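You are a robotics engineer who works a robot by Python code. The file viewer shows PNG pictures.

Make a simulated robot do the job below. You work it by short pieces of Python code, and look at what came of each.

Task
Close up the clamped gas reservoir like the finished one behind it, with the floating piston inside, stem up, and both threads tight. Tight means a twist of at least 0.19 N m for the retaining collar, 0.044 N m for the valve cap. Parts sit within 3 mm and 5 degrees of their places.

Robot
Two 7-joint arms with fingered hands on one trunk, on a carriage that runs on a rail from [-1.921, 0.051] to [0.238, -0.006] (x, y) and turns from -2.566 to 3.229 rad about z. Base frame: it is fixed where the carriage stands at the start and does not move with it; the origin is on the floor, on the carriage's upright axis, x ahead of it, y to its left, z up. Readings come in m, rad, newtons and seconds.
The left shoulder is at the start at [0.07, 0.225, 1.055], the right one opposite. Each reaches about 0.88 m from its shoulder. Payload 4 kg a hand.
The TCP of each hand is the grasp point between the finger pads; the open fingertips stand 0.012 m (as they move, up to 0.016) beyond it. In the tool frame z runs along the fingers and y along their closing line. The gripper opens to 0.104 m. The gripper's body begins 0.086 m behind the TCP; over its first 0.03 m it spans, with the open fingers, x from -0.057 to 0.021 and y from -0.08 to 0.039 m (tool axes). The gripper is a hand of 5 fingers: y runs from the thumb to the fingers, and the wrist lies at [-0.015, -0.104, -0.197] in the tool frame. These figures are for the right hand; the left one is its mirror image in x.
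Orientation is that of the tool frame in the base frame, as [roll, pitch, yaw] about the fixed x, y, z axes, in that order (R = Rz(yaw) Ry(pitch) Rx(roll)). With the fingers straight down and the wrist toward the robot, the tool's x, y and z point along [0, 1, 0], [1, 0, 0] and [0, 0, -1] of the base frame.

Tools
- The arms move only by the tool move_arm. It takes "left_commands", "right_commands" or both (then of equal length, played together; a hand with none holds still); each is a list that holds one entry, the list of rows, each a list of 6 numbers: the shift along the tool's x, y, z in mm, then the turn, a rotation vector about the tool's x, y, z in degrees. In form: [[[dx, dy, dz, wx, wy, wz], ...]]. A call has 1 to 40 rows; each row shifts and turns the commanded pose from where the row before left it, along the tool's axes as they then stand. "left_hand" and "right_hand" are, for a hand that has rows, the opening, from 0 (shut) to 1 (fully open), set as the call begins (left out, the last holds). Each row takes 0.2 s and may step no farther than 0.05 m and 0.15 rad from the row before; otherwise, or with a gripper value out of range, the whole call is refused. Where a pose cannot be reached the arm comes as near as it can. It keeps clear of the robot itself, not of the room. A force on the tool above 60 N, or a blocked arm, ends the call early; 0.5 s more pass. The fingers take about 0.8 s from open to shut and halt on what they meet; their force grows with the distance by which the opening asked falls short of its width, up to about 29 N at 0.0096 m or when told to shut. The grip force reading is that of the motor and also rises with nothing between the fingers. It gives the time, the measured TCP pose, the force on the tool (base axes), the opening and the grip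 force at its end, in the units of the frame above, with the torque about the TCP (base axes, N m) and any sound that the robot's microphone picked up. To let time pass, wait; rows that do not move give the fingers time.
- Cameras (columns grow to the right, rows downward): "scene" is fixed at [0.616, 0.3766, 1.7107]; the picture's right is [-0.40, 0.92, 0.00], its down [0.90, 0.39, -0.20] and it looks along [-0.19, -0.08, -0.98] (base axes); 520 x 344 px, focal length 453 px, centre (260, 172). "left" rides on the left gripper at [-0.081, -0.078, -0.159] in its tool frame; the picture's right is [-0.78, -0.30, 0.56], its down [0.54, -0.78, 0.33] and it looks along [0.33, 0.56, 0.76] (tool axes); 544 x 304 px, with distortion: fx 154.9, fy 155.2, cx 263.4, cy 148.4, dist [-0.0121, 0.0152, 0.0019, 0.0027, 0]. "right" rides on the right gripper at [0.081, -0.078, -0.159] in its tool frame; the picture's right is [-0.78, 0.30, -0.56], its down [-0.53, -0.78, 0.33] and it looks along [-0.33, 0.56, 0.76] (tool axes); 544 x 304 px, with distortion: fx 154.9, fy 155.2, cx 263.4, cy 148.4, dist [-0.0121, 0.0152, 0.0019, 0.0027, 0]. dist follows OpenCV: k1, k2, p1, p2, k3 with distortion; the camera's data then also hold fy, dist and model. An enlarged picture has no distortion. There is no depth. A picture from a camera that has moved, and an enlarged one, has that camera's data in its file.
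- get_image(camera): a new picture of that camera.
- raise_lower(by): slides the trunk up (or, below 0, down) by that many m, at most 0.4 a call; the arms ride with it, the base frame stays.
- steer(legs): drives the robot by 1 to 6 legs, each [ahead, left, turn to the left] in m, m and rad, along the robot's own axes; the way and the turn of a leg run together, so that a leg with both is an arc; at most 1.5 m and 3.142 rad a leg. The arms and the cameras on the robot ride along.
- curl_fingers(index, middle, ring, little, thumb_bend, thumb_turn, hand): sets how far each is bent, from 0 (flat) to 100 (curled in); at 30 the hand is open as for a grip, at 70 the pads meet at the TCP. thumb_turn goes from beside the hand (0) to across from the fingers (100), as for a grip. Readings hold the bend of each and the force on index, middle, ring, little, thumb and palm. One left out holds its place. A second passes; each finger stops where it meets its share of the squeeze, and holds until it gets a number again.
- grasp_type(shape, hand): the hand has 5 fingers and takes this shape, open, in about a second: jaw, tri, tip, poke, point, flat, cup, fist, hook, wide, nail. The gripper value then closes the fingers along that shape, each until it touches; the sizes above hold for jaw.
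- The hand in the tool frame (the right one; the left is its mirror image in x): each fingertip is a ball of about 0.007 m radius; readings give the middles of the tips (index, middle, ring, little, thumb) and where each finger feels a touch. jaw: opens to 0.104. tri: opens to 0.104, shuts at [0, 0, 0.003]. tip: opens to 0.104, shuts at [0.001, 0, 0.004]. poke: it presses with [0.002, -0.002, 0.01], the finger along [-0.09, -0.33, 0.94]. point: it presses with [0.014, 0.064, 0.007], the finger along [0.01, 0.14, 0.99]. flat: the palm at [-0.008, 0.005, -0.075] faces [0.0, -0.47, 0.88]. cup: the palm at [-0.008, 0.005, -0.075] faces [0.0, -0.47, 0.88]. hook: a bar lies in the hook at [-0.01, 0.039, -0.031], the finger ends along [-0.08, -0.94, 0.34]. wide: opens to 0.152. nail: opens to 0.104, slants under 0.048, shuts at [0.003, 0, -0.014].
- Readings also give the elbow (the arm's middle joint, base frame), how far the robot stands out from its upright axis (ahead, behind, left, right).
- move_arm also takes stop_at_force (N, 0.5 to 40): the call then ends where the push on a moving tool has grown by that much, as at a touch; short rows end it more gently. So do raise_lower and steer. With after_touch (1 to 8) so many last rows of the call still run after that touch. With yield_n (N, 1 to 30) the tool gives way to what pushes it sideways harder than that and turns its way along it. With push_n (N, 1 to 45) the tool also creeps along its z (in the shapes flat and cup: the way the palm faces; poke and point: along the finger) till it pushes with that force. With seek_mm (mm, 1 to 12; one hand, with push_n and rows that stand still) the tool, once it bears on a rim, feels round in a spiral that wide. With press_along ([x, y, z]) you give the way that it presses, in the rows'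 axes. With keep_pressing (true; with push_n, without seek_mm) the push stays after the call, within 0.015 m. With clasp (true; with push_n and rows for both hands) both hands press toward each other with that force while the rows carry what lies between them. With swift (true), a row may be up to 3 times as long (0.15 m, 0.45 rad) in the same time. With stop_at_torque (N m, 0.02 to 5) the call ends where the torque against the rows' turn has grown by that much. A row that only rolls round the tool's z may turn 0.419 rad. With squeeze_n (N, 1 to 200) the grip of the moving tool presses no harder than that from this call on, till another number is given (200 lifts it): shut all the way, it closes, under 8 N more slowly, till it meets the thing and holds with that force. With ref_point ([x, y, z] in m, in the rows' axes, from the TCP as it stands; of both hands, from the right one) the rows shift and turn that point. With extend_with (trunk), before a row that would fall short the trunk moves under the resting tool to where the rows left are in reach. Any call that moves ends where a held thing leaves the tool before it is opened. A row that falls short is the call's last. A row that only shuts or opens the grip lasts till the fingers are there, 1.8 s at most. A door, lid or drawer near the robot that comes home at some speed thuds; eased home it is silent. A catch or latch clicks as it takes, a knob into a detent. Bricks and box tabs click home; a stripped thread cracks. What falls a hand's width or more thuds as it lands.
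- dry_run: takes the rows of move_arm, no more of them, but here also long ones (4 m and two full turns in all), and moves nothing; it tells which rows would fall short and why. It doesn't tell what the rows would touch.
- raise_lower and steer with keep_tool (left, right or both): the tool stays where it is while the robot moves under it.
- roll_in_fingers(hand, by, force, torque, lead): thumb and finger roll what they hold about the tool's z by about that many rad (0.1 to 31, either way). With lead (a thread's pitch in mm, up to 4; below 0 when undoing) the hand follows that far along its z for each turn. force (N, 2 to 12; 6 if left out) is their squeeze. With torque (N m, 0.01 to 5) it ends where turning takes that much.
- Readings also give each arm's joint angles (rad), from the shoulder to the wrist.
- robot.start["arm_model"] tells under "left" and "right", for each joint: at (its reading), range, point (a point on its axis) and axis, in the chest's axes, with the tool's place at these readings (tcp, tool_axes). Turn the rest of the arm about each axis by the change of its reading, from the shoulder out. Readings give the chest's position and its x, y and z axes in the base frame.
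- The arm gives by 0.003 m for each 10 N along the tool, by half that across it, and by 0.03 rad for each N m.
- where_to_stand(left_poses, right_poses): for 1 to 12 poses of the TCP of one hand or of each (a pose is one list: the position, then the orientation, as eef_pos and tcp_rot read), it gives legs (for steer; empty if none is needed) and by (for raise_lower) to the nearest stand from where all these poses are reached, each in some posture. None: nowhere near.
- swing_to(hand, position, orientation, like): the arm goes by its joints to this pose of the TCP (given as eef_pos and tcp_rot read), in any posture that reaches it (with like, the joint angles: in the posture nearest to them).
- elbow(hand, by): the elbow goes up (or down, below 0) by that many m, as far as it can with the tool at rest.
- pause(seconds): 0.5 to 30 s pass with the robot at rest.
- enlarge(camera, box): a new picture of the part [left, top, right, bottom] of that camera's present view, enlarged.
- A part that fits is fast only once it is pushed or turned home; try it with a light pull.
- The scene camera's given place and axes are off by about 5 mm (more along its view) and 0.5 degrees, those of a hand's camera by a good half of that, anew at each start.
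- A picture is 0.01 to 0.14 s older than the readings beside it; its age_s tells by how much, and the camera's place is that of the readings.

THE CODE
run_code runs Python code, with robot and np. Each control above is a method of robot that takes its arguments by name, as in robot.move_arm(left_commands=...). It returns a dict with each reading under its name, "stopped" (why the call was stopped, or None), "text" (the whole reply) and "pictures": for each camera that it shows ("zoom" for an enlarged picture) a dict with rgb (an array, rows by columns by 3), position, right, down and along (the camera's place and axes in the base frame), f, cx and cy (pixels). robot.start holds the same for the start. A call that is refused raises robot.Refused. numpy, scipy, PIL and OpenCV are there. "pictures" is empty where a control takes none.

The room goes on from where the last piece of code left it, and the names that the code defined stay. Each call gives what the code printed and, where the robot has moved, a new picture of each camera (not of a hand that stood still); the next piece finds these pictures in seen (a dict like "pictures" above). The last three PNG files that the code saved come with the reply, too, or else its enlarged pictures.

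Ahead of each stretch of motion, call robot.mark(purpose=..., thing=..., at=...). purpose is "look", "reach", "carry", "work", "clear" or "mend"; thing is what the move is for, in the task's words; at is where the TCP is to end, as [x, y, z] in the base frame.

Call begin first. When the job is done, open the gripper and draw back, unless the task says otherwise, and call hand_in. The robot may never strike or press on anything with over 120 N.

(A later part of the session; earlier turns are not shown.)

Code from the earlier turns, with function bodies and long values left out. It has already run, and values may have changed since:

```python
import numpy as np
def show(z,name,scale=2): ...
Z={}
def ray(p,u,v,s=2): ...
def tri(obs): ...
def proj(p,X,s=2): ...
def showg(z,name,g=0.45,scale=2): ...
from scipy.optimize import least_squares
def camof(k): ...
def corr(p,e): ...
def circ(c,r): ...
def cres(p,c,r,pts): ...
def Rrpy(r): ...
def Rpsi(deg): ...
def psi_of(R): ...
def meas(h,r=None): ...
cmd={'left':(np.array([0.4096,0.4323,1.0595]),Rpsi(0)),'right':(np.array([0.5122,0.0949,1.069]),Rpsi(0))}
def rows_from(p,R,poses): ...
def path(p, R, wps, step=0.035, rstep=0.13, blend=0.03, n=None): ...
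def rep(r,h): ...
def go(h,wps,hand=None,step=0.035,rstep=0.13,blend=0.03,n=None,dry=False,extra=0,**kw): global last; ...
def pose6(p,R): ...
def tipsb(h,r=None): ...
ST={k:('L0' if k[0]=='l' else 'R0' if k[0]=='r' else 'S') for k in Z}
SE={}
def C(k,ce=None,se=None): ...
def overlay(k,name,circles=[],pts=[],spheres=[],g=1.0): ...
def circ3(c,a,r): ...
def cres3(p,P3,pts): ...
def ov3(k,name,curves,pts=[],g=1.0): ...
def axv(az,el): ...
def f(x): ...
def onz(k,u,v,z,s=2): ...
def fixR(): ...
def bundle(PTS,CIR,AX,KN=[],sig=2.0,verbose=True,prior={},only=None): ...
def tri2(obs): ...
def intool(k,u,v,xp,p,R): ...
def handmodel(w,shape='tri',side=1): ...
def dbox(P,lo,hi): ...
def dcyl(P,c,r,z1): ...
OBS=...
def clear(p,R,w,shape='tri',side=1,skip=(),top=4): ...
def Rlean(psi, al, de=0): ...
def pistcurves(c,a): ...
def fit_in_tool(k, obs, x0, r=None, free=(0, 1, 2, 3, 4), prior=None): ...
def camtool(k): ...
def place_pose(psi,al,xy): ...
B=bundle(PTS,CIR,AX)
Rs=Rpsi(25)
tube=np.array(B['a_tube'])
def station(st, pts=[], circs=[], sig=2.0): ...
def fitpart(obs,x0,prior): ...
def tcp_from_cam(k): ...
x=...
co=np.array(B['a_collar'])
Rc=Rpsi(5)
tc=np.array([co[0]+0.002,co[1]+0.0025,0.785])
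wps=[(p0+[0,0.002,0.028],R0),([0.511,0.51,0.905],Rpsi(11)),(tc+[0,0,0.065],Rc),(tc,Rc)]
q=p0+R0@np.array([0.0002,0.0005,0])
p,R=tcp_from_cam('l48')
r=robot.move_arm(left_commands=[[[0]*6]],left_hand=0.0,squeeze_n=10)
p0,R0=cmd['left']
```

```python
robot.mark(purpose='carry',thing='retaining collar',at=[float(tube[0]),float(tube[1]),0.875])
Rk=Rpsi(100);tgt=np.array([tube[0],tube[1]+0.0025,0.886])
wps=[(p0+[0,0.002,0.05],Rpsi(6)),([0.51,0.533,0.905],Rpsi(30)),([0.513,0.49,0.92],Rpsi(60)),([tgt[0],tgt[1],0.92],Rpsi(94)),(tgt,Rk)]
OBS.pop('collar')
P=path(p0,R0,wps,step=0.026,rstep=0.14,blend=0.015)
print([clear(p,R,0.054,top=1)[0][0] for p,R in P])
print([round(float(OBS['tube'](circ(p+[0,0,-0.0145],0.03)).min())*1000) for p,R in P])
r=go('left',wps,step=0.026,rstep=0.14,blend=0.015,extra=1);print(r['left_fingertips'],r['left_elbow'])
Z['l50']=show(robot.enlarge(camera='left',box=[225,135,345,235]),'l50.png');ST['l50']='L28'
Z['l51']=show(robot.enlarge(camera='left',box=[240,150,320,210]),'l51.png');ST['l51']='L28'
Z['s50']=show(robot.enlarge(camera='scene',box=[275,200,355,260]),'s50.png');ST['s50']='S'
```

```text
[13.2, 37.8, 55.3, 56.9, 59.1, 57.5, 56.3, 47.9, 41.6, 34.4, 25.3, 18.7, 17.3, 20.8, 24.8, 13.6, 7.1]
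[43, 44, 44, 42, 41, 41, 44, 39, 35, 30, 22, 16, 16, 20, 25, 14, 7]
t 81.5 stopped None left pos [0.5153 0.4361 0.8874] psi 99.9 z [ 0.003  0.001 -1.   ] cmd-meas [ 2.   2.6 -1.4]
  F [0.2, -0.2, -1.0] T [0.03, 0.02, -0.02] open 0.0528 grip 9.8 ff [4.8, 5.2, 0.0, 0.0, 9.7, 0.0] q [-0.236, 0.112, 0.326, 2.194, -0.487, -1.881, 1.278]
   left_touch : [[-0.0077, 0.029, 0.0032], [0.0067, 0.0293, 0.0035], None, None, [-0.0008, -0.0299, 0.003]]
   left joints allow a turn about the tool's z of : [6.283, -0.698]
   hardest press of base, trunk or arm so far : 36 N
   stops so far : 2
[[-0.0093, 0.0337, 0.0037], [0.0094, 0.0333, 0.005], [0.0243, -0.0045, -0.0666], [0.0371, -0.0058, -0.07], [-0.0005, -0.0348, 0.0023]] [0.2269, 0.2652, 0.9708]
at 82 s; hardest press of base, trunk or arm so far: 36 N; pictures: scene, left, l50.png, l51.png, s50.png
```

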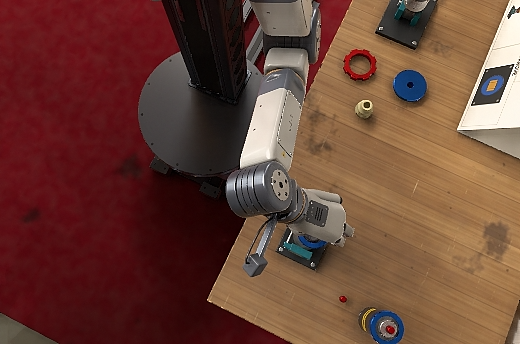

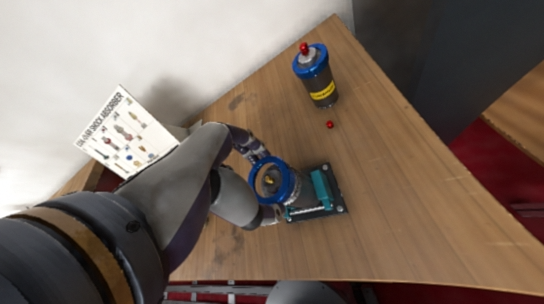

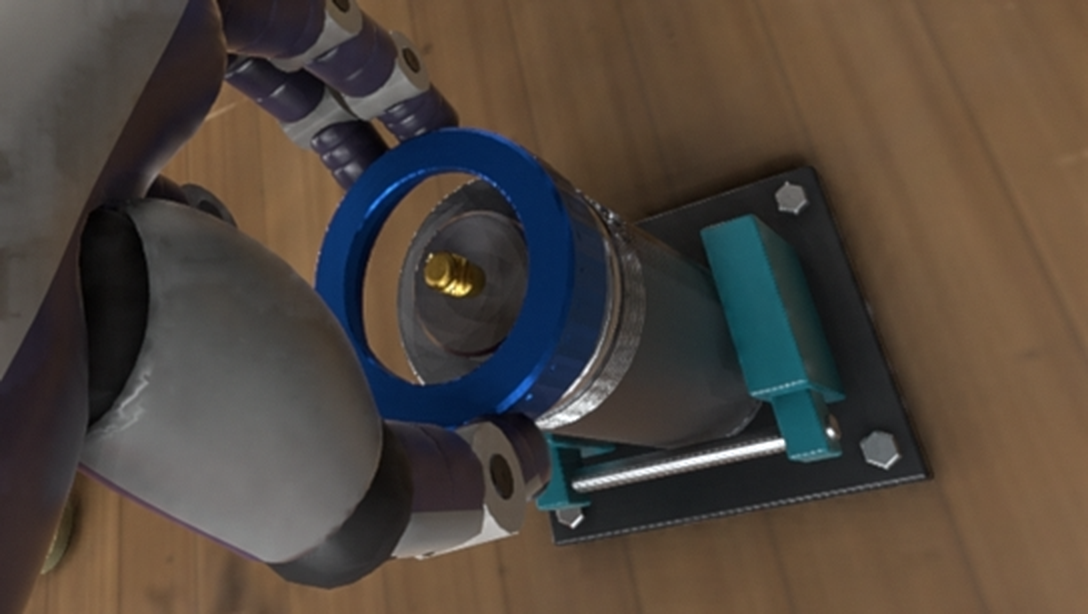

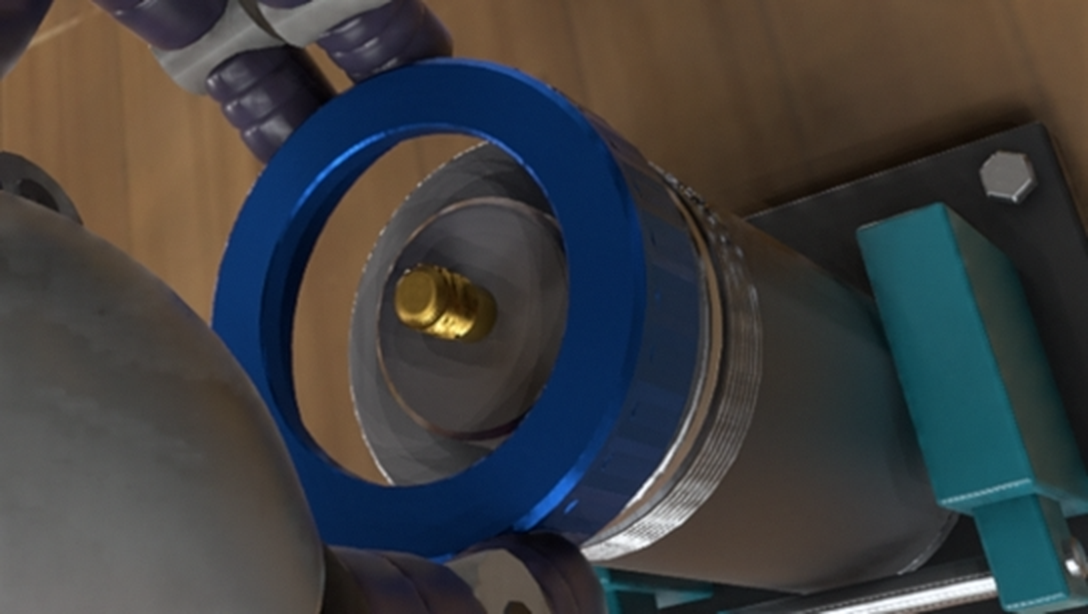

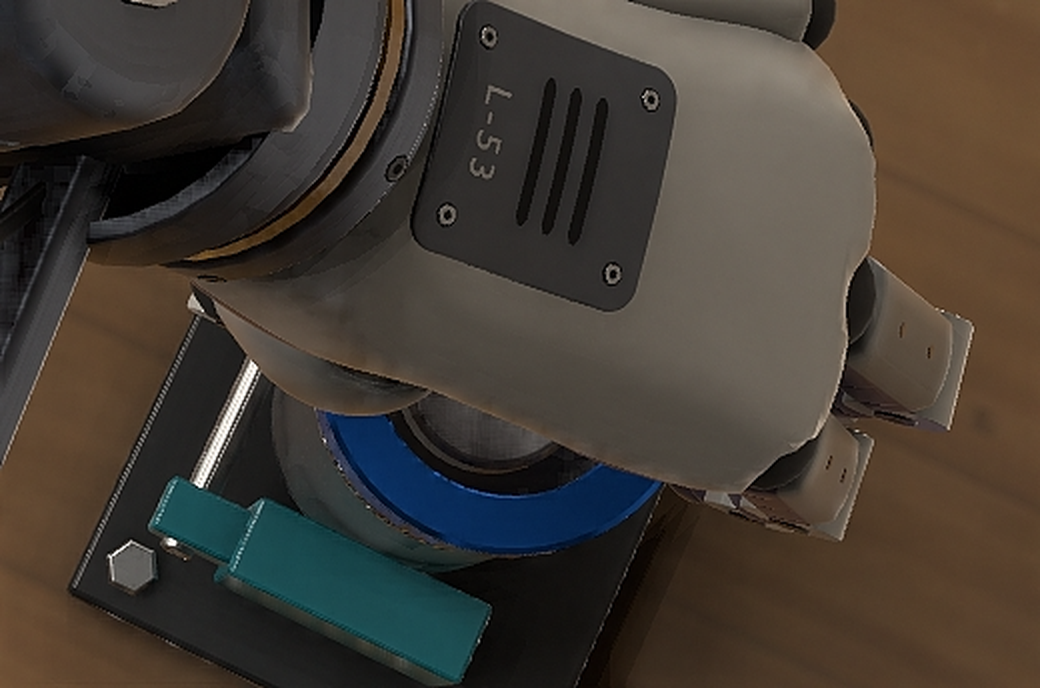

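```python
valve=np.array([*tube,0.8893])
station('L28',[('l50',B['p_b2'],880,448),('l50',B['p_b4'],791,197),('l51',B['p_b4'],1007,176),('l51',valve,415,296)],
   [('l51',[*tube,0.8652],0.0263,[(440,168),(385,230),(352,310),(352,400),(380,470),(708,330),(695,410),(650,485)]),('l51',[*tube,0.8767],0.0142,[(480,200),(410,240),(378,320),(395,400),(460,437)])])
x=fitpart([('l51',0.0152,0.0209,[(440,125),(520,155),(562,230),(566,320),(530,410),(460,470),(390,486),(300,450),(262,340),(285,225),(350,150)]),
 ('l51',0.0152,0.029,[(450,60),(560,100),(620,190),(634,300),(610,410),(540,500),(430,558),(220,290),(255,180),(340,95)]),
 ('l51',0.0,0.030,[(690,240),(700,330),(675,430),(630,505)]),
 ('s50',0.0152,0.0209,[(395,440),(440,478),(500,494),(570,486)]),('s50',0.0152,0.029,[(335,435),(390,505),(480,548),(580,541),(645,500)])],[*tube,0.872,0,0],[.003,.003,.002,.03,.03])
print('offset mm',((x[:2]-tube)*1000).round(1),'bottom',x[2])
a=np.array([x[3],x[4],1.])
ov3('l51','o1.png',[circ([*tube,0.8652],0.0263),circ3(x[:3]+a*0.0152,a,0.0209),circ3(x[:3]+a*0.0152,a,0.029),circ3(x[:3],a,0.030)],pts=[valve])
Z['l52']=show(robot.enlarge(camera='left',box=[280,35,360,135]),'l52.png');ST['l52']='L28'
Z['l53']=show(robot.enlarge(camera='left',box=[65,80,195,185]),'l53.png');ST['l53']='L28'
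```

```text
L28 err [-1.6 -1.3  2.7 -0.2 -1.1  1.3] rms 0.94
pos [0.517  0.4355 0.8763] tilt deg [0.8 0.9] sd [0.2 0.2 0.3 8.6 9.3] rms 1.19
offset mm [-0.3 -0.7] bottom 0.8762710485452287
at 82 s; hardest press of base, trunk or arm so far: 36 N; pictures: o1.png, l52.png, l53.png
```

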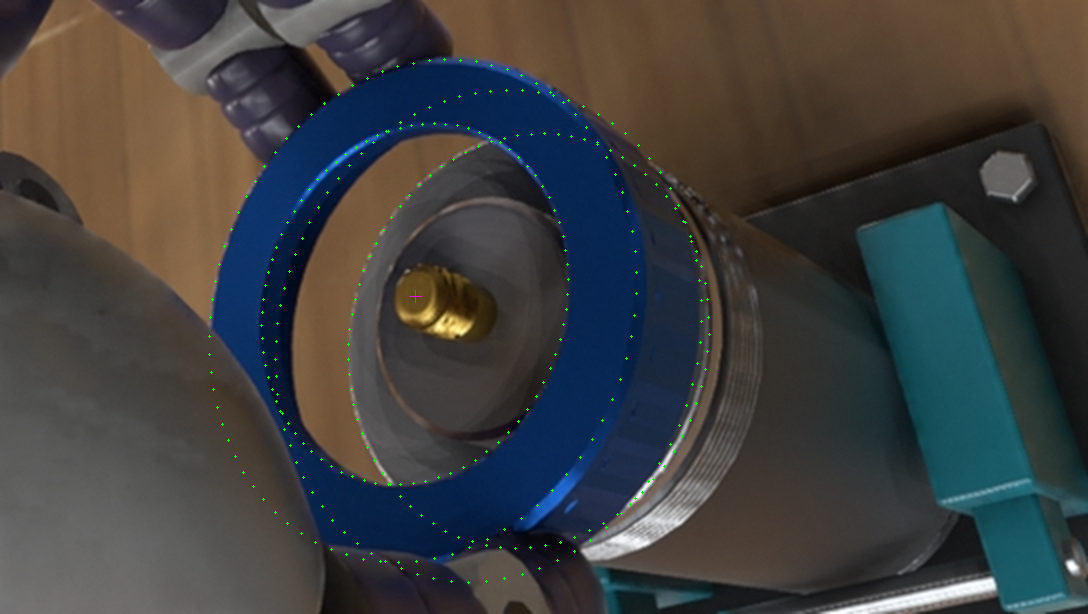

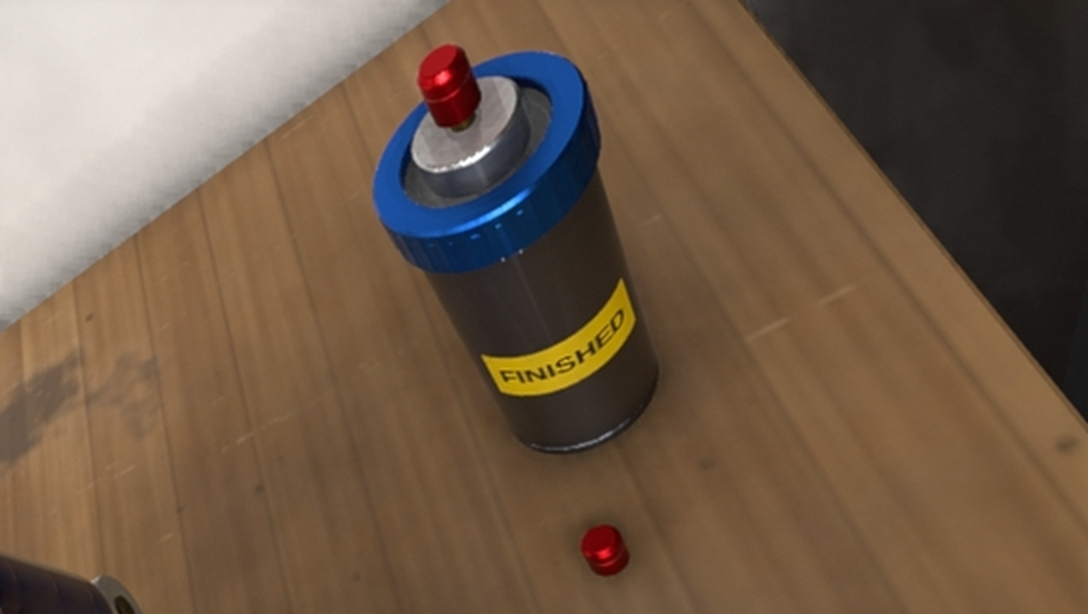

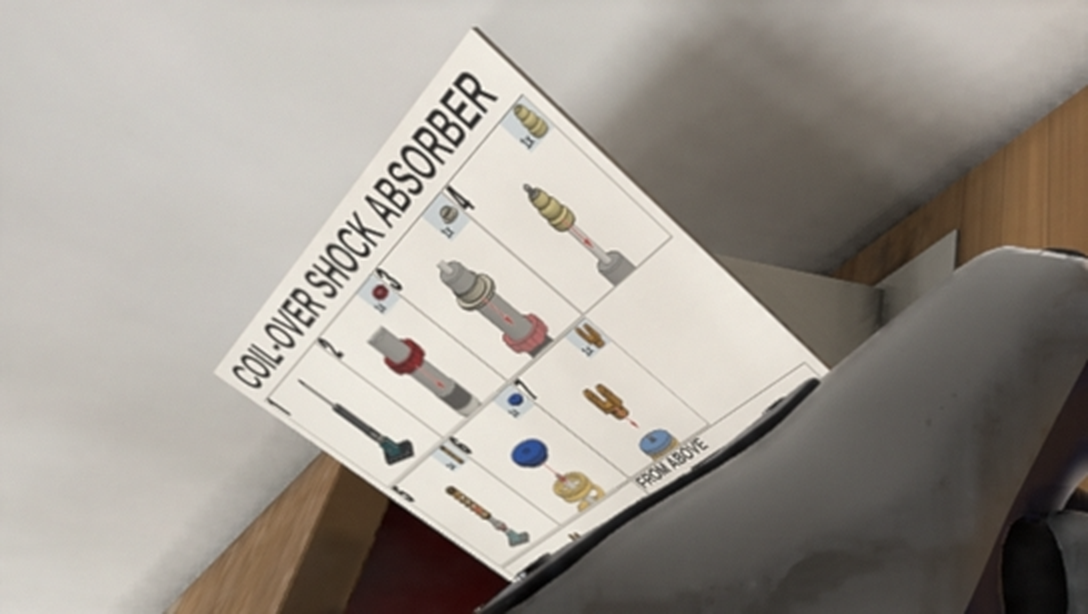

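```python
p0,R0=cmd['left']
q=p0+[0.0003,0.0006,-0.004]
r=go('left',[(q,R0),(q+[0,0,-0.019],R0)],n=11,blend=0.001,stop_at_force=4);print(r['left_fingertips'])
Z['l54']=show(robot.enlarge(camera='left',box=[225,135,345,235]),'l54.png');ST['l54']='L29'
Z['l55']=show(robot.enlarge(camera='left',box=[240,150,320,210]),'l55.png');ST['l55']='L29'
Z['s54']=show(robot.enlarge(camera='scene',box=[275,200,355,260]),'s54.png');ST['s54']='S'
```

```text
t 83.4 stopped stopped in row 7 (left hand): the force on the tool changed by as much as was asked; the commanded pose now lies on the row's line, as far along as the tool got left pos [0.5183 0.4371 0.8755] psi 99.8 z [ 0.003 -0.001 -1.   ] cmd-meas [ -0.7   2.2 -12.5]
  F [-0.1, -0.8, -0.1] T [0.07, 0.03, 0.02] open 0.0524 grip 9.7 ff [4.9, 4.6, 0.1, 0.1, 9.1, 0.0] q [-0.246, 0.101, 0.33, 2.166, -0.485, -1.843, 1.292]
   left_touch : [[-0.0079, 0.0289, 0.0033], [0.007, 0.0269, 0.0036], None, None, [0.0002, -0.0306, 0.0028]]
   left joints allow a turn about the tool's z of : [1.92, -0.698]
   hardest press of base, trunk or arm so far : 36 N
   stops so far : 2
   stopped in row 7 (left hand) : the force on the tool changed by as much as was asked; the commanded pose now lies on the row's line, as far along as the tool got
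[[-0.0085, 0.0326, 0.0037], [0.0084, 0.0313, 0.0044], [0.0243, -0.0045, -0.0666], [0.0371, -0.0058, -0.07], [0.0, -0.0363, 0.003]]
at 83 s; hardest press of base, trunk or arm so far: 36 N; pictures: scene, left, l54.png, l55.png, s54.png
```

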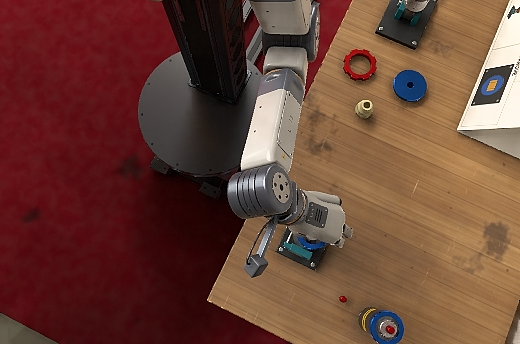

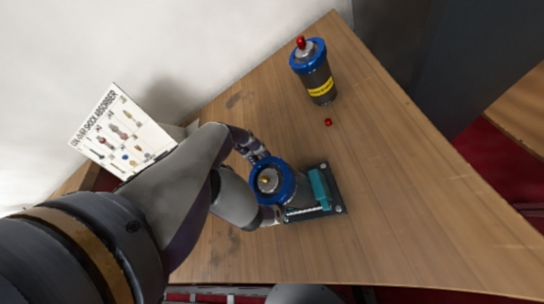

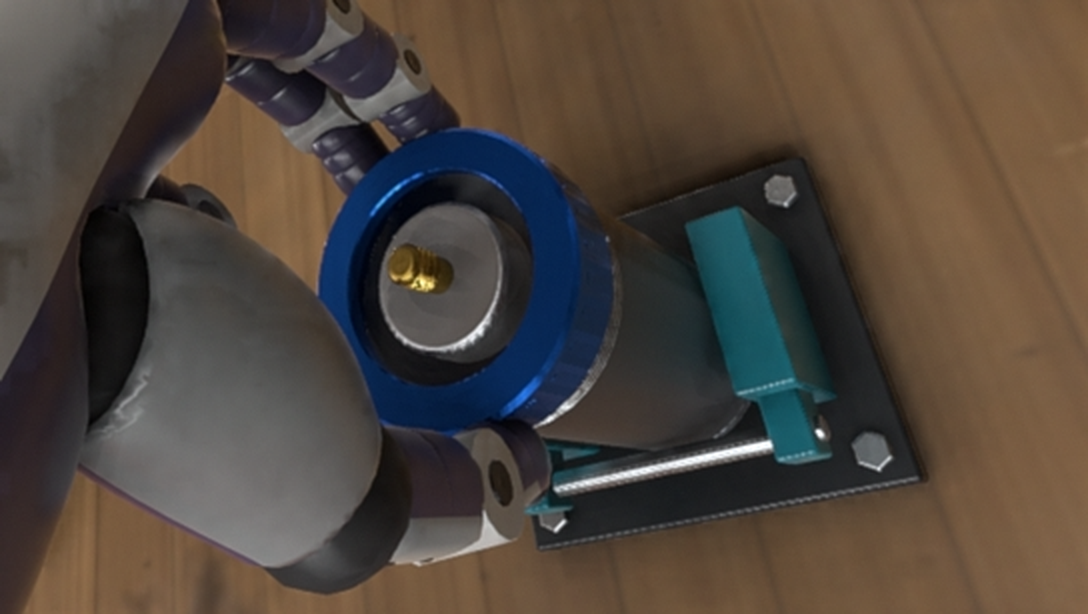

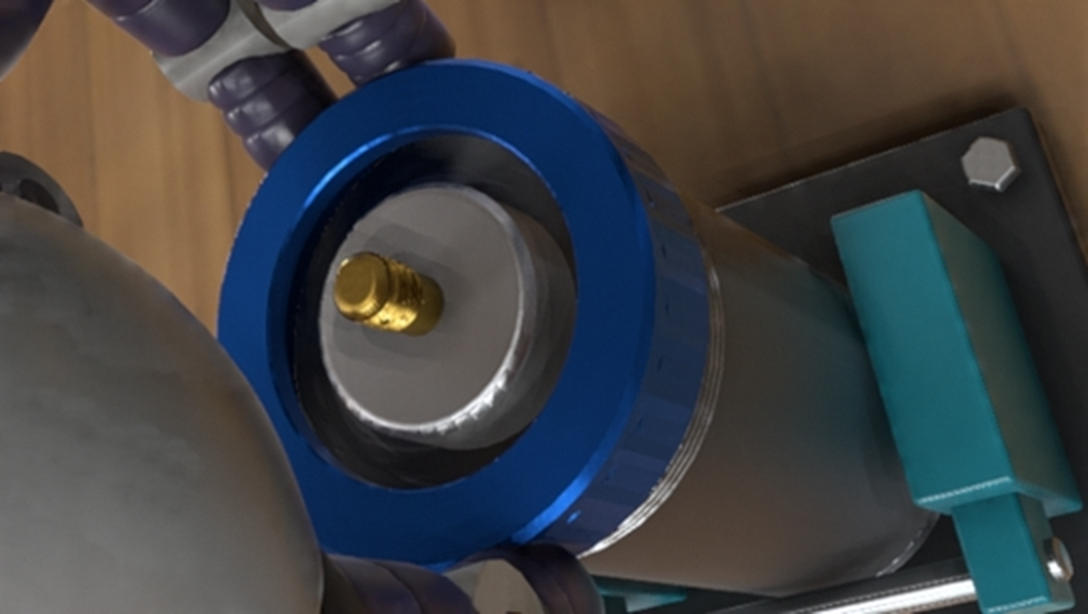

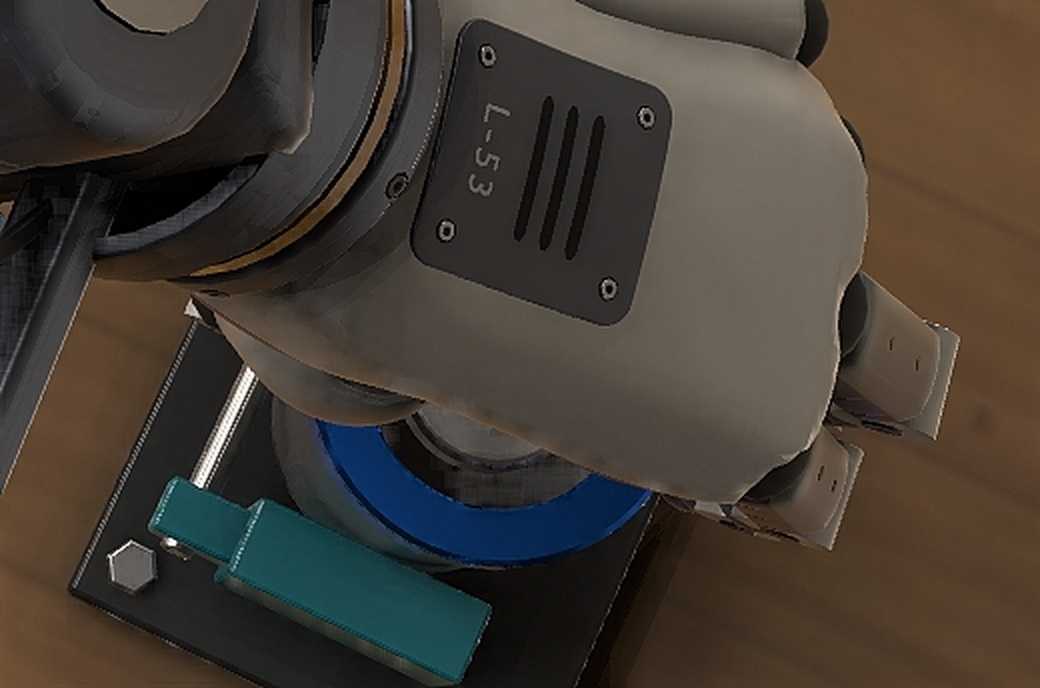

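```python
station('L29',[('l54',B['p_b2'],871,450),('l54',B['p_b4'],780,191),('l55',B['p_b4'],990,163),('l55',valve,354,286)],
   [('l55',[*tube,0.8767],0.0141,[(440,186),(370,213),(325,290),(330,370),(400,425),(470,400),(518,320),(505,225)])])
x=fitpart([('l55',0.0152,0.0209,[(440,127),(525,158),(570,232),(573,320),(537,412),(467,473),(395,489),(305,450),(268,340),(290,228),(355,152)]),
 ('l55',0.0152,0.029,[(455,62),(565,104),(628,192),(645,300),(618,415),(548,505),(435,563),(225,292),(260,183),(345,97)]),
 ('l55',0.0,0.030,[(698,240),(709,330),(686,430),(640,505)]),
 ('s54',0.0152,0.0209,[(385,432),(425,485),(495,509),(570,496)]),('s54',0.0152,0.029,[(325,440),(378,517),(475,561),(575,553),(642,510)])],[*tube,0.862,0,0],[.003,.003,.003,.03,.03])
print('offset mm',((x[:2]-tube)*1000).round(1),'bottom',x[2])
a=np.array([x[3],x[4],1.])
ov3('l55','o1.png',[circ([*tube,0.8767],0.0141),circ3(x[:3]+a*0.0152,a,0.0209),circ3(x[:3]+a*0.0152,a,0.029),circ3(x[:3],a,0.030)],pts=[valve])
ov3('s54','o2.png',[circ([*tube,0.8767],0.0141),circ([*tube,x[2]+0.0152],0.0209),circ([*tube,x[2]+0.0152],0.029)])
d=robot.dry_run(left_commands=[[[0,0,0.04,0,0,10]]*24]);print(d['text'])
```

```text
L29 err [-0.2 -0.1  0.8 -0.4 -1.8  0.9] rms 0.95
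pos [0.5181 0.4357 0.8641] tilt deg [0.9 0.5] sd [0.2 0.2 0.3 8.4 9.4] rms 1.65
offset mm [ 0.8 -0.5] bottom 0.864069685569833
every row is in reach
left fingertips at the last pose, as now bent (base frame): [[0.486, 0.424, 0.874], [0.498, 0.411, 0.874], [0.537, 0.422, 0.944], [0.545, 0.413, 0.948], [0.545, 0.461, 0.875]]
at 83 s; hardest press of base, trunk or arm so far: 36 N; pictures: scene, o1.png, o2.png
```

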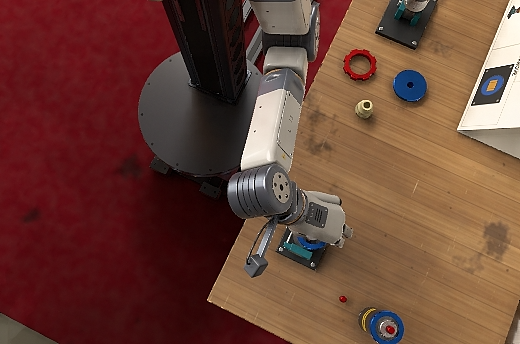

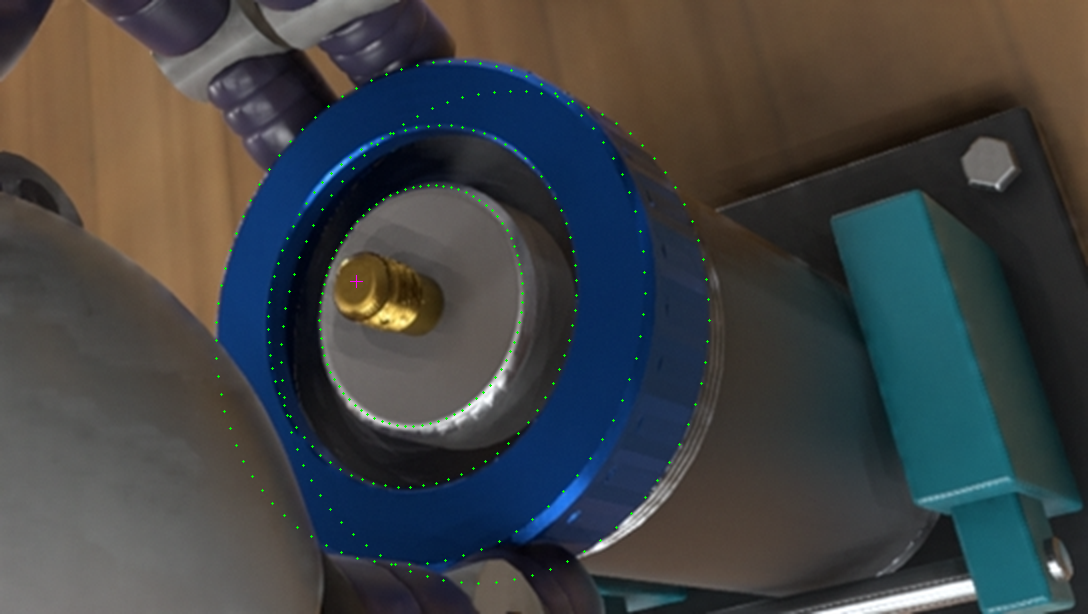

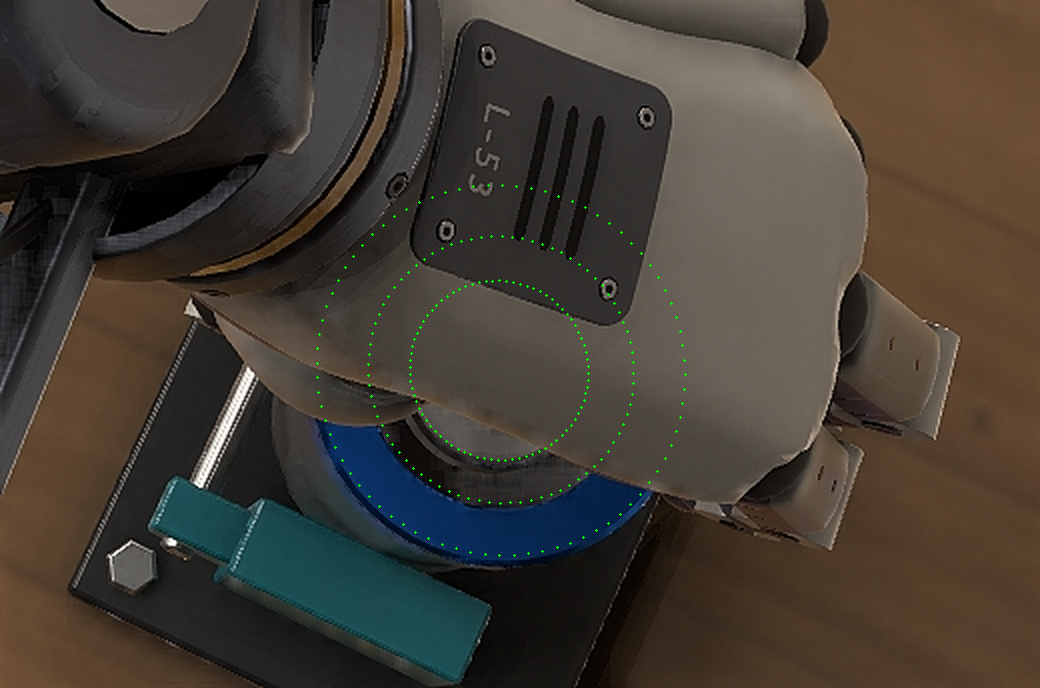

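```python
robot.mark(purpose='work',thing='retaining collar',at=[float(tube[0]),float(tube[1]),0.868])
R0=cmd['left'][1];dl=R0.T@np.array([-1.1,0.1,0])
r=robot.move_arm(left_commands=[[[float(dl[0]),float(dl[1]),0,0,0,0]]+[[0]*6]*4],push_n=4);last=r;rep(r,'left');print(r['left_fingertips'])
Z['l56']=show(robot.enlarge(camera='left',box=[240,150,320,210]),'l56.png');ST['l56']='L30'
Z['s56']=show(robot.enlarge(camera='scene',box=[275,200,355,260]),'s56.png');ST['s56']='S'
```

```text
t 84.6 stopped None left pos [0.5149 0.4373 0.8724] psi 99.9 z [ 0.007  0.002 -1.   ] cmd-meas [ 3.4 -0.2  3.1]
  F [3.8, -2.7, 3.7] T [-0.03, -0.06, 0.01] open 0.0523 grip 9.6 ff [4.5, 3.1, 0.0, 0.0, 10.2, 0.0] q [-0.255, 0.098, 0.332, 2.162, -0.485, -1.827, 1.299]
   left_mean force : [2.21, -2.55, 1.51]
   left_touch : [[-0.0089, 0.0291, 0.0043], [0.0065, 0.0272, 0.0041], None, None, [-0.0009, -0.031, 0.0022]]
   right_mean force : [-0.13, 0.29, -0.03]
   left joints allow a turn about the tool's z of : [1.92, -0.698]
   hardest press of base, trunk or arm so far : 36 N
   stops so far : 2
[[-0.0085, 0.0326, 0.0037], [0.0084, 0.0313, 0.0044], [0.0243, -0.0045, -0.0666], [0.0371, -0.0058, -0.07], [0.0, -0.0363, 0.003]]
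at 85 s; hardest press of base, trunk or arm so far: 36 N; pictures: scene, left, l56.png, s56.png
```

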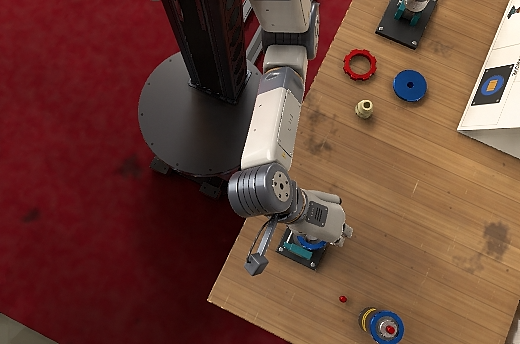

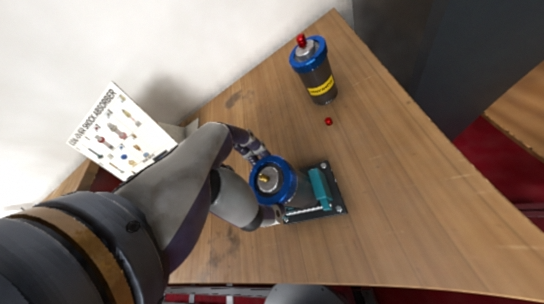

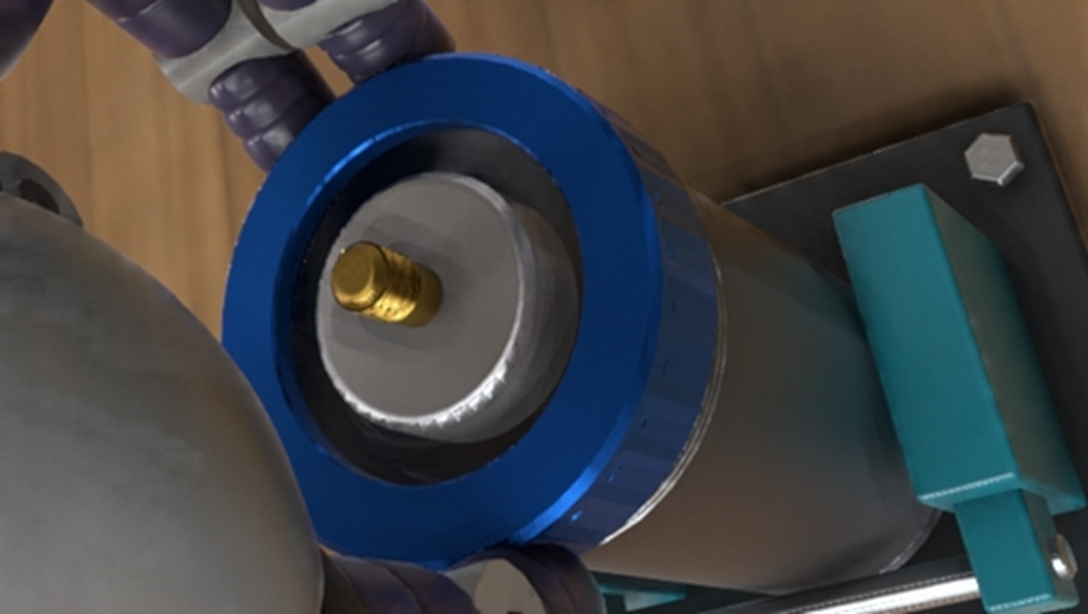

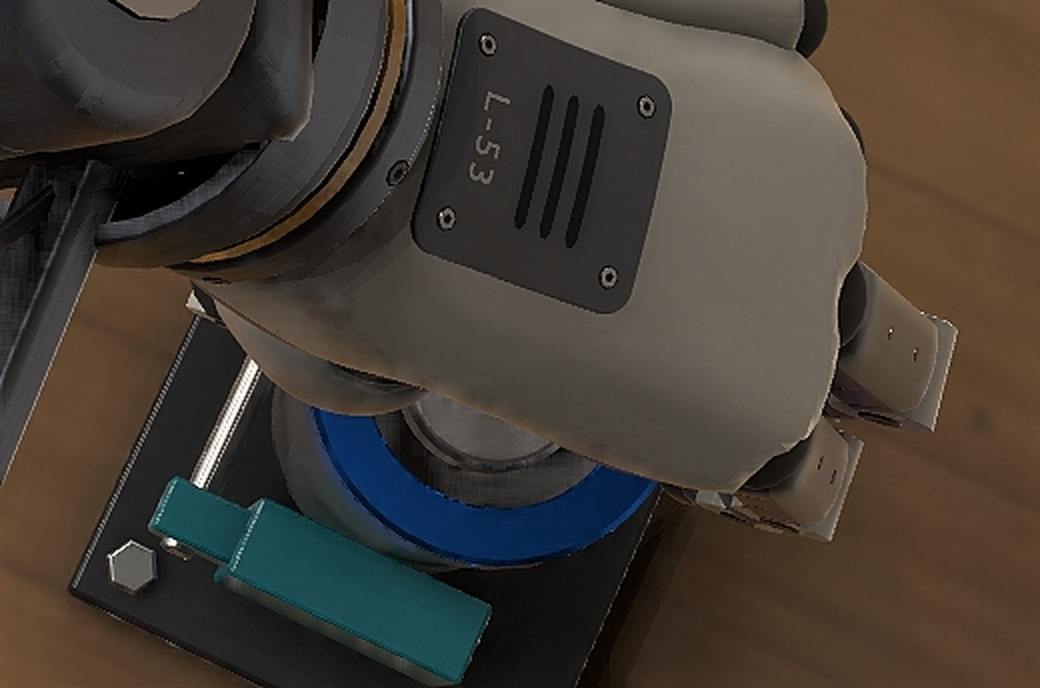

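```python
def turn(n,deg,first=(0,0,0),**kw):
    global last
    R=meas('left')[1];dl=R.T@np.array(first,float)
    rows=[[float(dl[0]),float(dl[1]),float(dl[2]),0,0,float(deg)]]+[[0,0,0,0,0,float(deg)]]*(n-1)
    r=robot.move_arm(left_commands=[rows],**kw);last=r;cmd['left']=meas('left');rep(r,'left');print('  elbow',r['left_elbow'],r['left_fingertips']);return r
r=turn(12,10,first=(0.8,-0.5,0),push_n=3,stop_at_torque=0.15)
Z['l57']=show(robot.enlarge(camera='left',box=[240,150,320,210]),'l57.png');ST['l57']='L31'
Z['s57']=show(robot.enlarge(camera='scene',box=[275,200,355,260]),'s57.png');ST['s57']='S'
```

```text
t 87.7 stopped None left pos [0.5187 0.4382 0.8727] psi -19.9 z [ 0.012  0.004 -1.   ] cmd-meas [0. 0. 0.]
  F [5.4, 2.3, 2.0] T [0.05, -0.06, 0.04] open 0.0528 grip 9.5 ff [5.8, 6.7, 0.0, 0.0, 7.8, 0.0] q [-1.176, 1.044, 0.555, 2.035, 1.274, -0.457, -0.351]
   left_touch : [[-0.0082, 0.0313, 0.004], [0.0083, 0.0303, 0.0042], None, None, [0.0022, -0.0283, 0.0031]]
   left joints allow a turn about the tool's z of : [3.142, -2.793]
   hardest press of base, trunk or arm so far : 36 N
   stops so far : 2
  elbow [0.1439, 0.5183, 1.2229] [[-0.0092, 0.036, 0.0043], [0.0087, 0.0336, 0.0034], [0.0243, -0.0045, -0.0666], [0.0371, -0.0058, -0.07], [0.0013, -0.0333, 0.0026]]
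at 88 s; hardest press of base, trunk or arm so far: 36 N; pictures: scene, left, l57.png, s57.png
```

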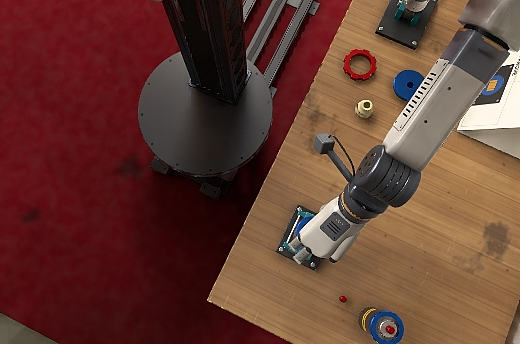

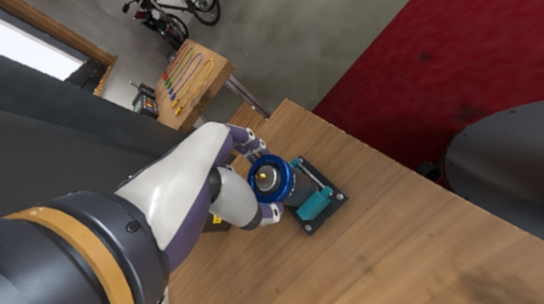

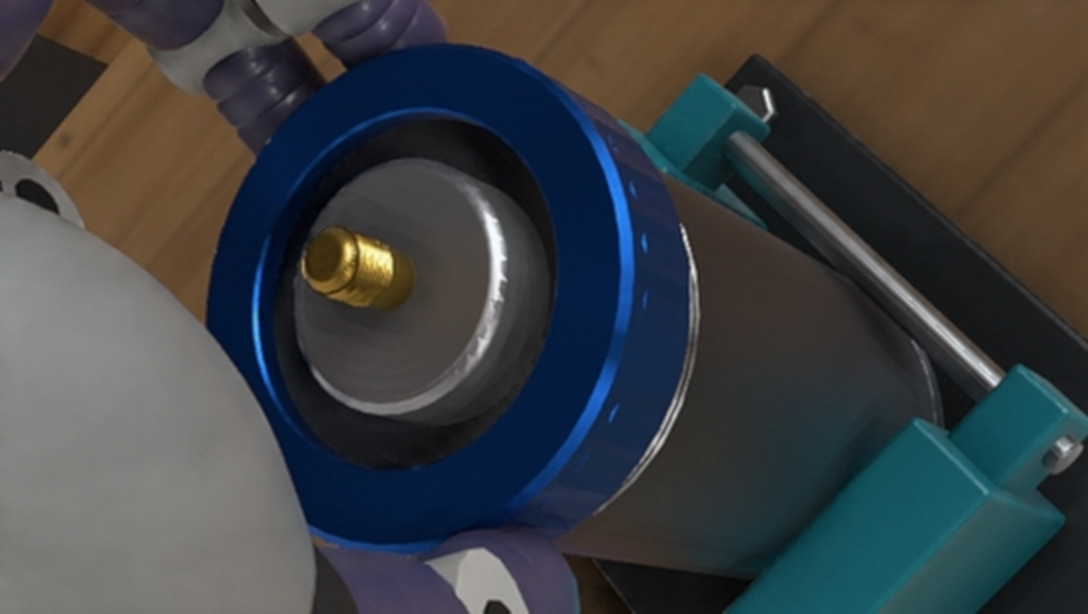

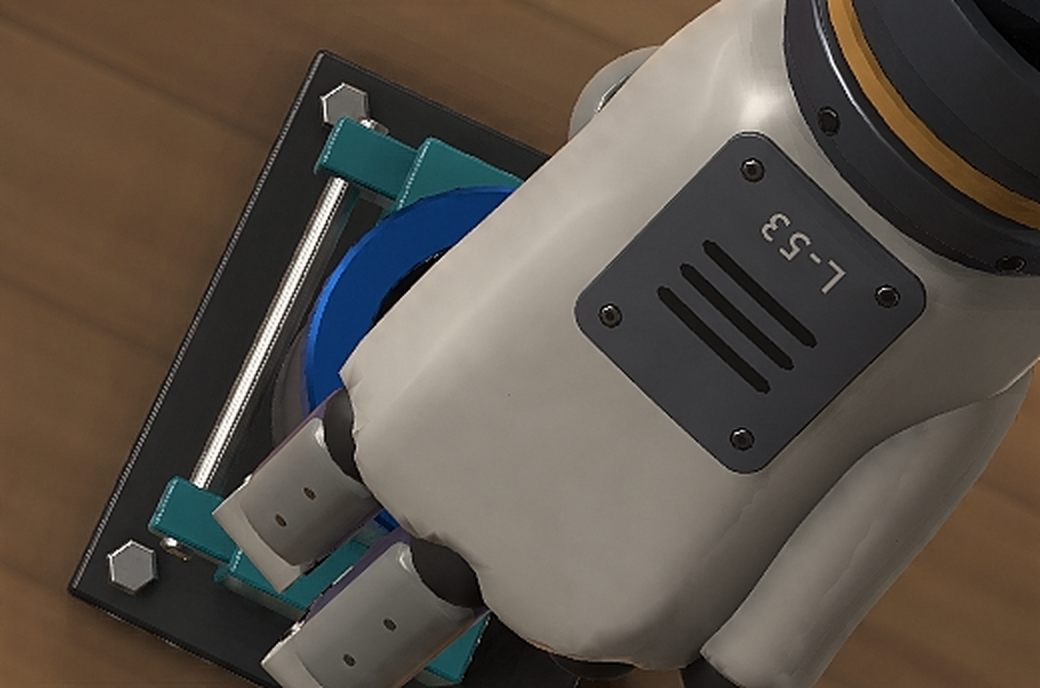

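```python
d=robot.dry_run(left_commands=[[[0,0,0.04,0,0,10]]*15]);print(d['text'])
r=turn(13,10,first=(1.6,0.7,0),push_n=3,stop_at_torque=0.15)
Z['l58']=show(robot.enlarge(camera='left',box=[240,150,320,210]),'l58.png');ST['l58']='L32'
Z['s58']=show(robot.enlarge(camera='scene',box=[275,200,355,260]),'s58.png');ST['s58']='S'
```

```text
every row is in reach
left fingertips at the last pose, as now bent (base frame): [[0.478, 0.44, 0.866], [0.484, 0.423, 0.867], [0.525, 0.414, 0.937], [0.527, 0.402, 0.941], [0.548, 0.441, 0.868]]
t 90.8 stopped None left pos [0.5199 0.4348 0.8718] psi -149.8 z [ 0.013  0.002 -1.   ] cmd-meas [0. 0. 0.]
  F [4.1, -6.6, 2.3] T [-0.04, 0.02, 0.05] open 0.052 grip 10.2 ff [4.3, 5.4, 0.0, 0.0, 10.6, 0.1] q [0.063, 1.185, -0.415, 1.651, 1.578, -1.749, -2.403]
   left_touch : [[-0.0068, 0.0283, 0.004], [0.0078, 0.0283, 0.004], None, None, [0.0017, -0.0308, 0.0015]]
   left joints allow a turn about the tool's z of : [0.873, -5.061]
   hardest press of base, trunk or arm so far : 36 N
   stops so far : 2
  elbow [0.313, 0.5329, 1.1705] [[-0.0079, 0.0327, 0.0032], [0.0104, 0.0315, 0.004], [0.0243, -0.0045, -0.0666], [0.0371, -0.0058, -0.07], [0.0021, -0.0357, 0.0034]]
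at 91 s; hardest press of base, trunk or arm so far: 36 N; pictures: scene, left, l58.png, s58.png
```

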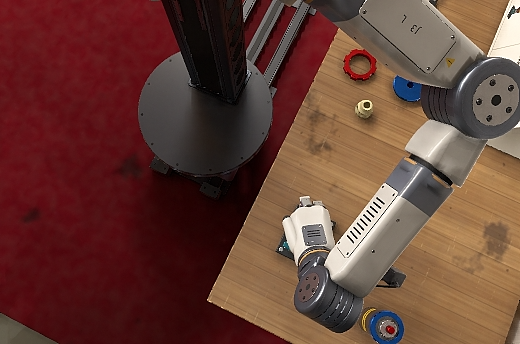

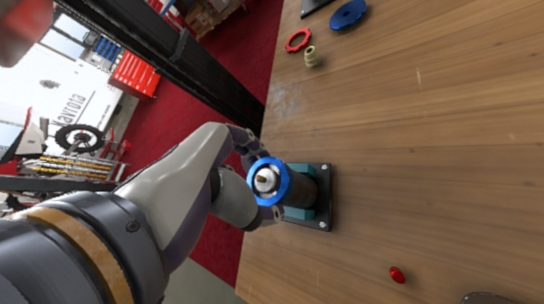

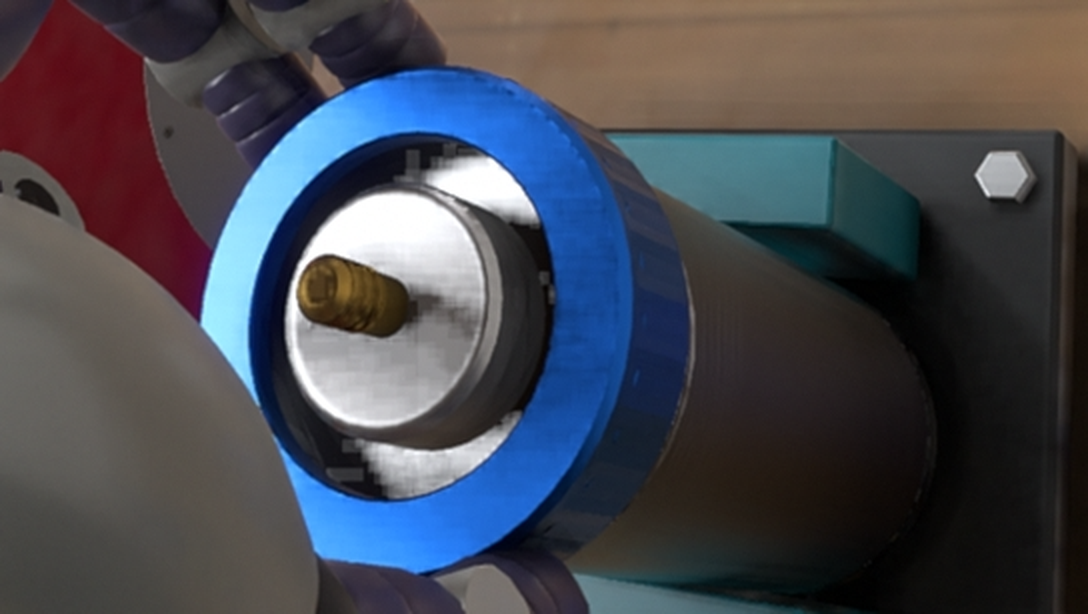

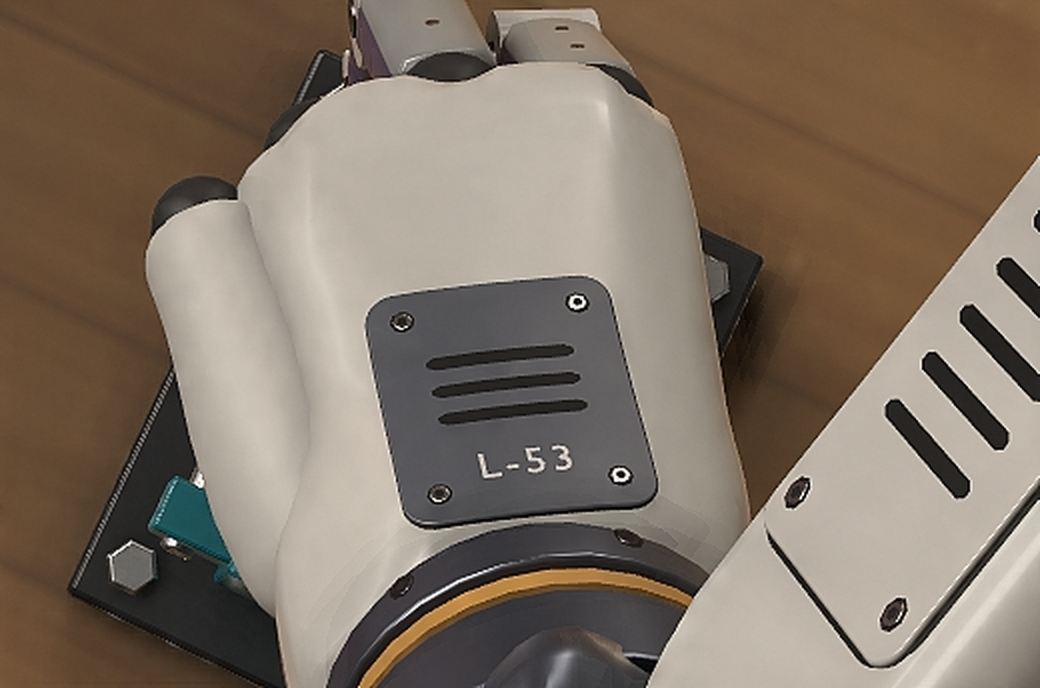

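```python
def collar_h(k,st,vtop,boss,cin,cout,extra=[]):
    def f(x):
        SE[st]=x[:6];cam=C(k);res=list(x[:6]/np.array([.002]*3+[.002]*3))
        res+=list((proj(cam,valve)-vtop)/2)
        res+=list(cres(cam,[*tube,0.8767],0.0141,boss)/2)
        res+=list(cres(cam,[*tube,x[6]],x[7],cin)/2)
        res+=list(cres(cam,[*tube,x[6]],x[8],cout)/3)
        res+=[(x[7]-0.0209)/0.0003,(x[8]-0.029)/0.0004]
        for X,u,v in extra: res+=list((proj(cam,X)-[u,v])/2)
        return np.array(res)
    s=least_squares(f,[0]*6+[0.874,0.0209,0.029],x_scale=.001,loss='soft_l1',f_scale=2);SE[st]=s.x[:6]
    print(k,'collar top',s.x[6:].round(4),'rms',np.sqrt((s.fun**2).mean()).round(2),(s.x[:6]*1000).round(1));return s.x[6]
collar_h('l56','L30',(353,277),[(440,173),(370,200),(322,280),(326,360),(400,418),(470,393),(518,310),(503,212)],[(445,122),(530,153),(574,228),(579,315),(542,408),(472,469),(400,485),(310,446),(273,336),(295,224),(360,148)],[(460,57),(570,99),(633,188),(650,296),(622,412),(552,502),(229,288),(264,179),(350,92)],[(B['p_b4'],993,158)])
collar_h('l57','L31',(323,258),[(415,159),(345,188),(298,270),(303,350),(375,403),(445,378),(493,295),(478,197)],[(425,111),(508,142),(550,215),(554,300),(518,393),(450,453),(380,468),(292,428),(256,322),(277,212),(340,137)],[(440,47),(545,88),(605,175),(620,282),(594,395),(527,485),(211,275),(245,168),(330,82)],[(B['p_b2'],752,104)])
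collar_h('l58','L32',(318,288),[(405,187),(335,215),(287,295),(292,375),(365,431),(437,405),(485,322),(470,225)],[(420,132),(503,163),(548,240),(552,325),(515,420),(447,484),(375,501),(287,460),(250,348),(271,236),(335,158)],[(435,68),(542,110),(605,200),(620,308),(593,423),(524,515),(205,298),(240,190),(325,103)],[(B['p_b3'],1004,176)])
```

```text
l56 collar top [0.8762 0.021  0.0289] rms 0.93 [-0.3 -1.7  1.9 -0.  -2.3  0.6]
l57 collar top [0.8754 0.021  0.0288] rms 0.69 [ 1.2 -0.2  1.4 -0.5  0.1  0.2]
l58 collar top [0.8748 0.0212 0.0291] rms 0.82 [-0.7 -2.7  2.8  1.6 -1.8 -0.9]
at 91 s; hardest press of base, trunk or arm so far: 36 N; pictures: none, as the robot has not moved
```

```python
robot.mark(purpose='work',thing='retaining collar',at=[float(tube[0]),float(tube[1]),0.870])
r=robot.move_arm(left_commands=[[[0]*6]],left_hand=0.8);last=r;cmd['left']=meas('left');rep(r,'left')
def windback(psi0,psi1,dp,deg=18,level=(0,0)):
    # pure roll rows with a small shift spread over them; level: tilt to take out (base x,y of the tool's z)
    global last
    p,R=meas('left');n=int(np.ceil(abs(psi1-psi0)/deg))+1
    w=np.ones(n);w[0]=w[-1]=0.5;ts=np.cumsum(w)/w.sum()
    Rb=Rpsi(psi0);poses=[(p+np.array(dp)/1000*t,Rpsi(psi0+(psi1-psi0)*t)) for t in ts]
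    rows=rows_from(p,Rb,poses)
    if any(level):
        ax=np.cross([level[0],level[1],-1.],[0,0,-1.]);rows=[[0,0,0,*map(float,np.degrees(Rb.T@ax))]]+rows
    return rows
print(psi_of(cmd['left'][1]),cmd['left'][1][:,2])
```

```text
t 93.7 stopped None left pos [0.5203 0.4346 0.8735] psi -149.9 z [ 0.012 -0.002 -1.   ] cmd-meas [0. 0. 0.]
  F [-0.6, 0.3, 0.3] T [0.01, 0.0, -0.05] open 0.085 grip 0.1 ff [0.1, 0.1, 0.0, 0.1, 0.0, 0.0] q [0.07, 1.182, -0.417, 1.655, 1.576, -1.752, -2.398]
   left_mean force : [0.25, -0.4, 0.17]
   right_mean force : [-0.06, -0.13, -0.07]
   left joints allow a turn about the tool's z of : [0.873, -5.061]
   hardest press of base, trunk or arm so far : 36 N
   stops so far : 2
-149.92698833420204 [ 0.01230967 -0.00211682 -0.99992199]
at 94 s; hardest press of base, trunk or arm so far: 36 N; pictures: scene, left
```

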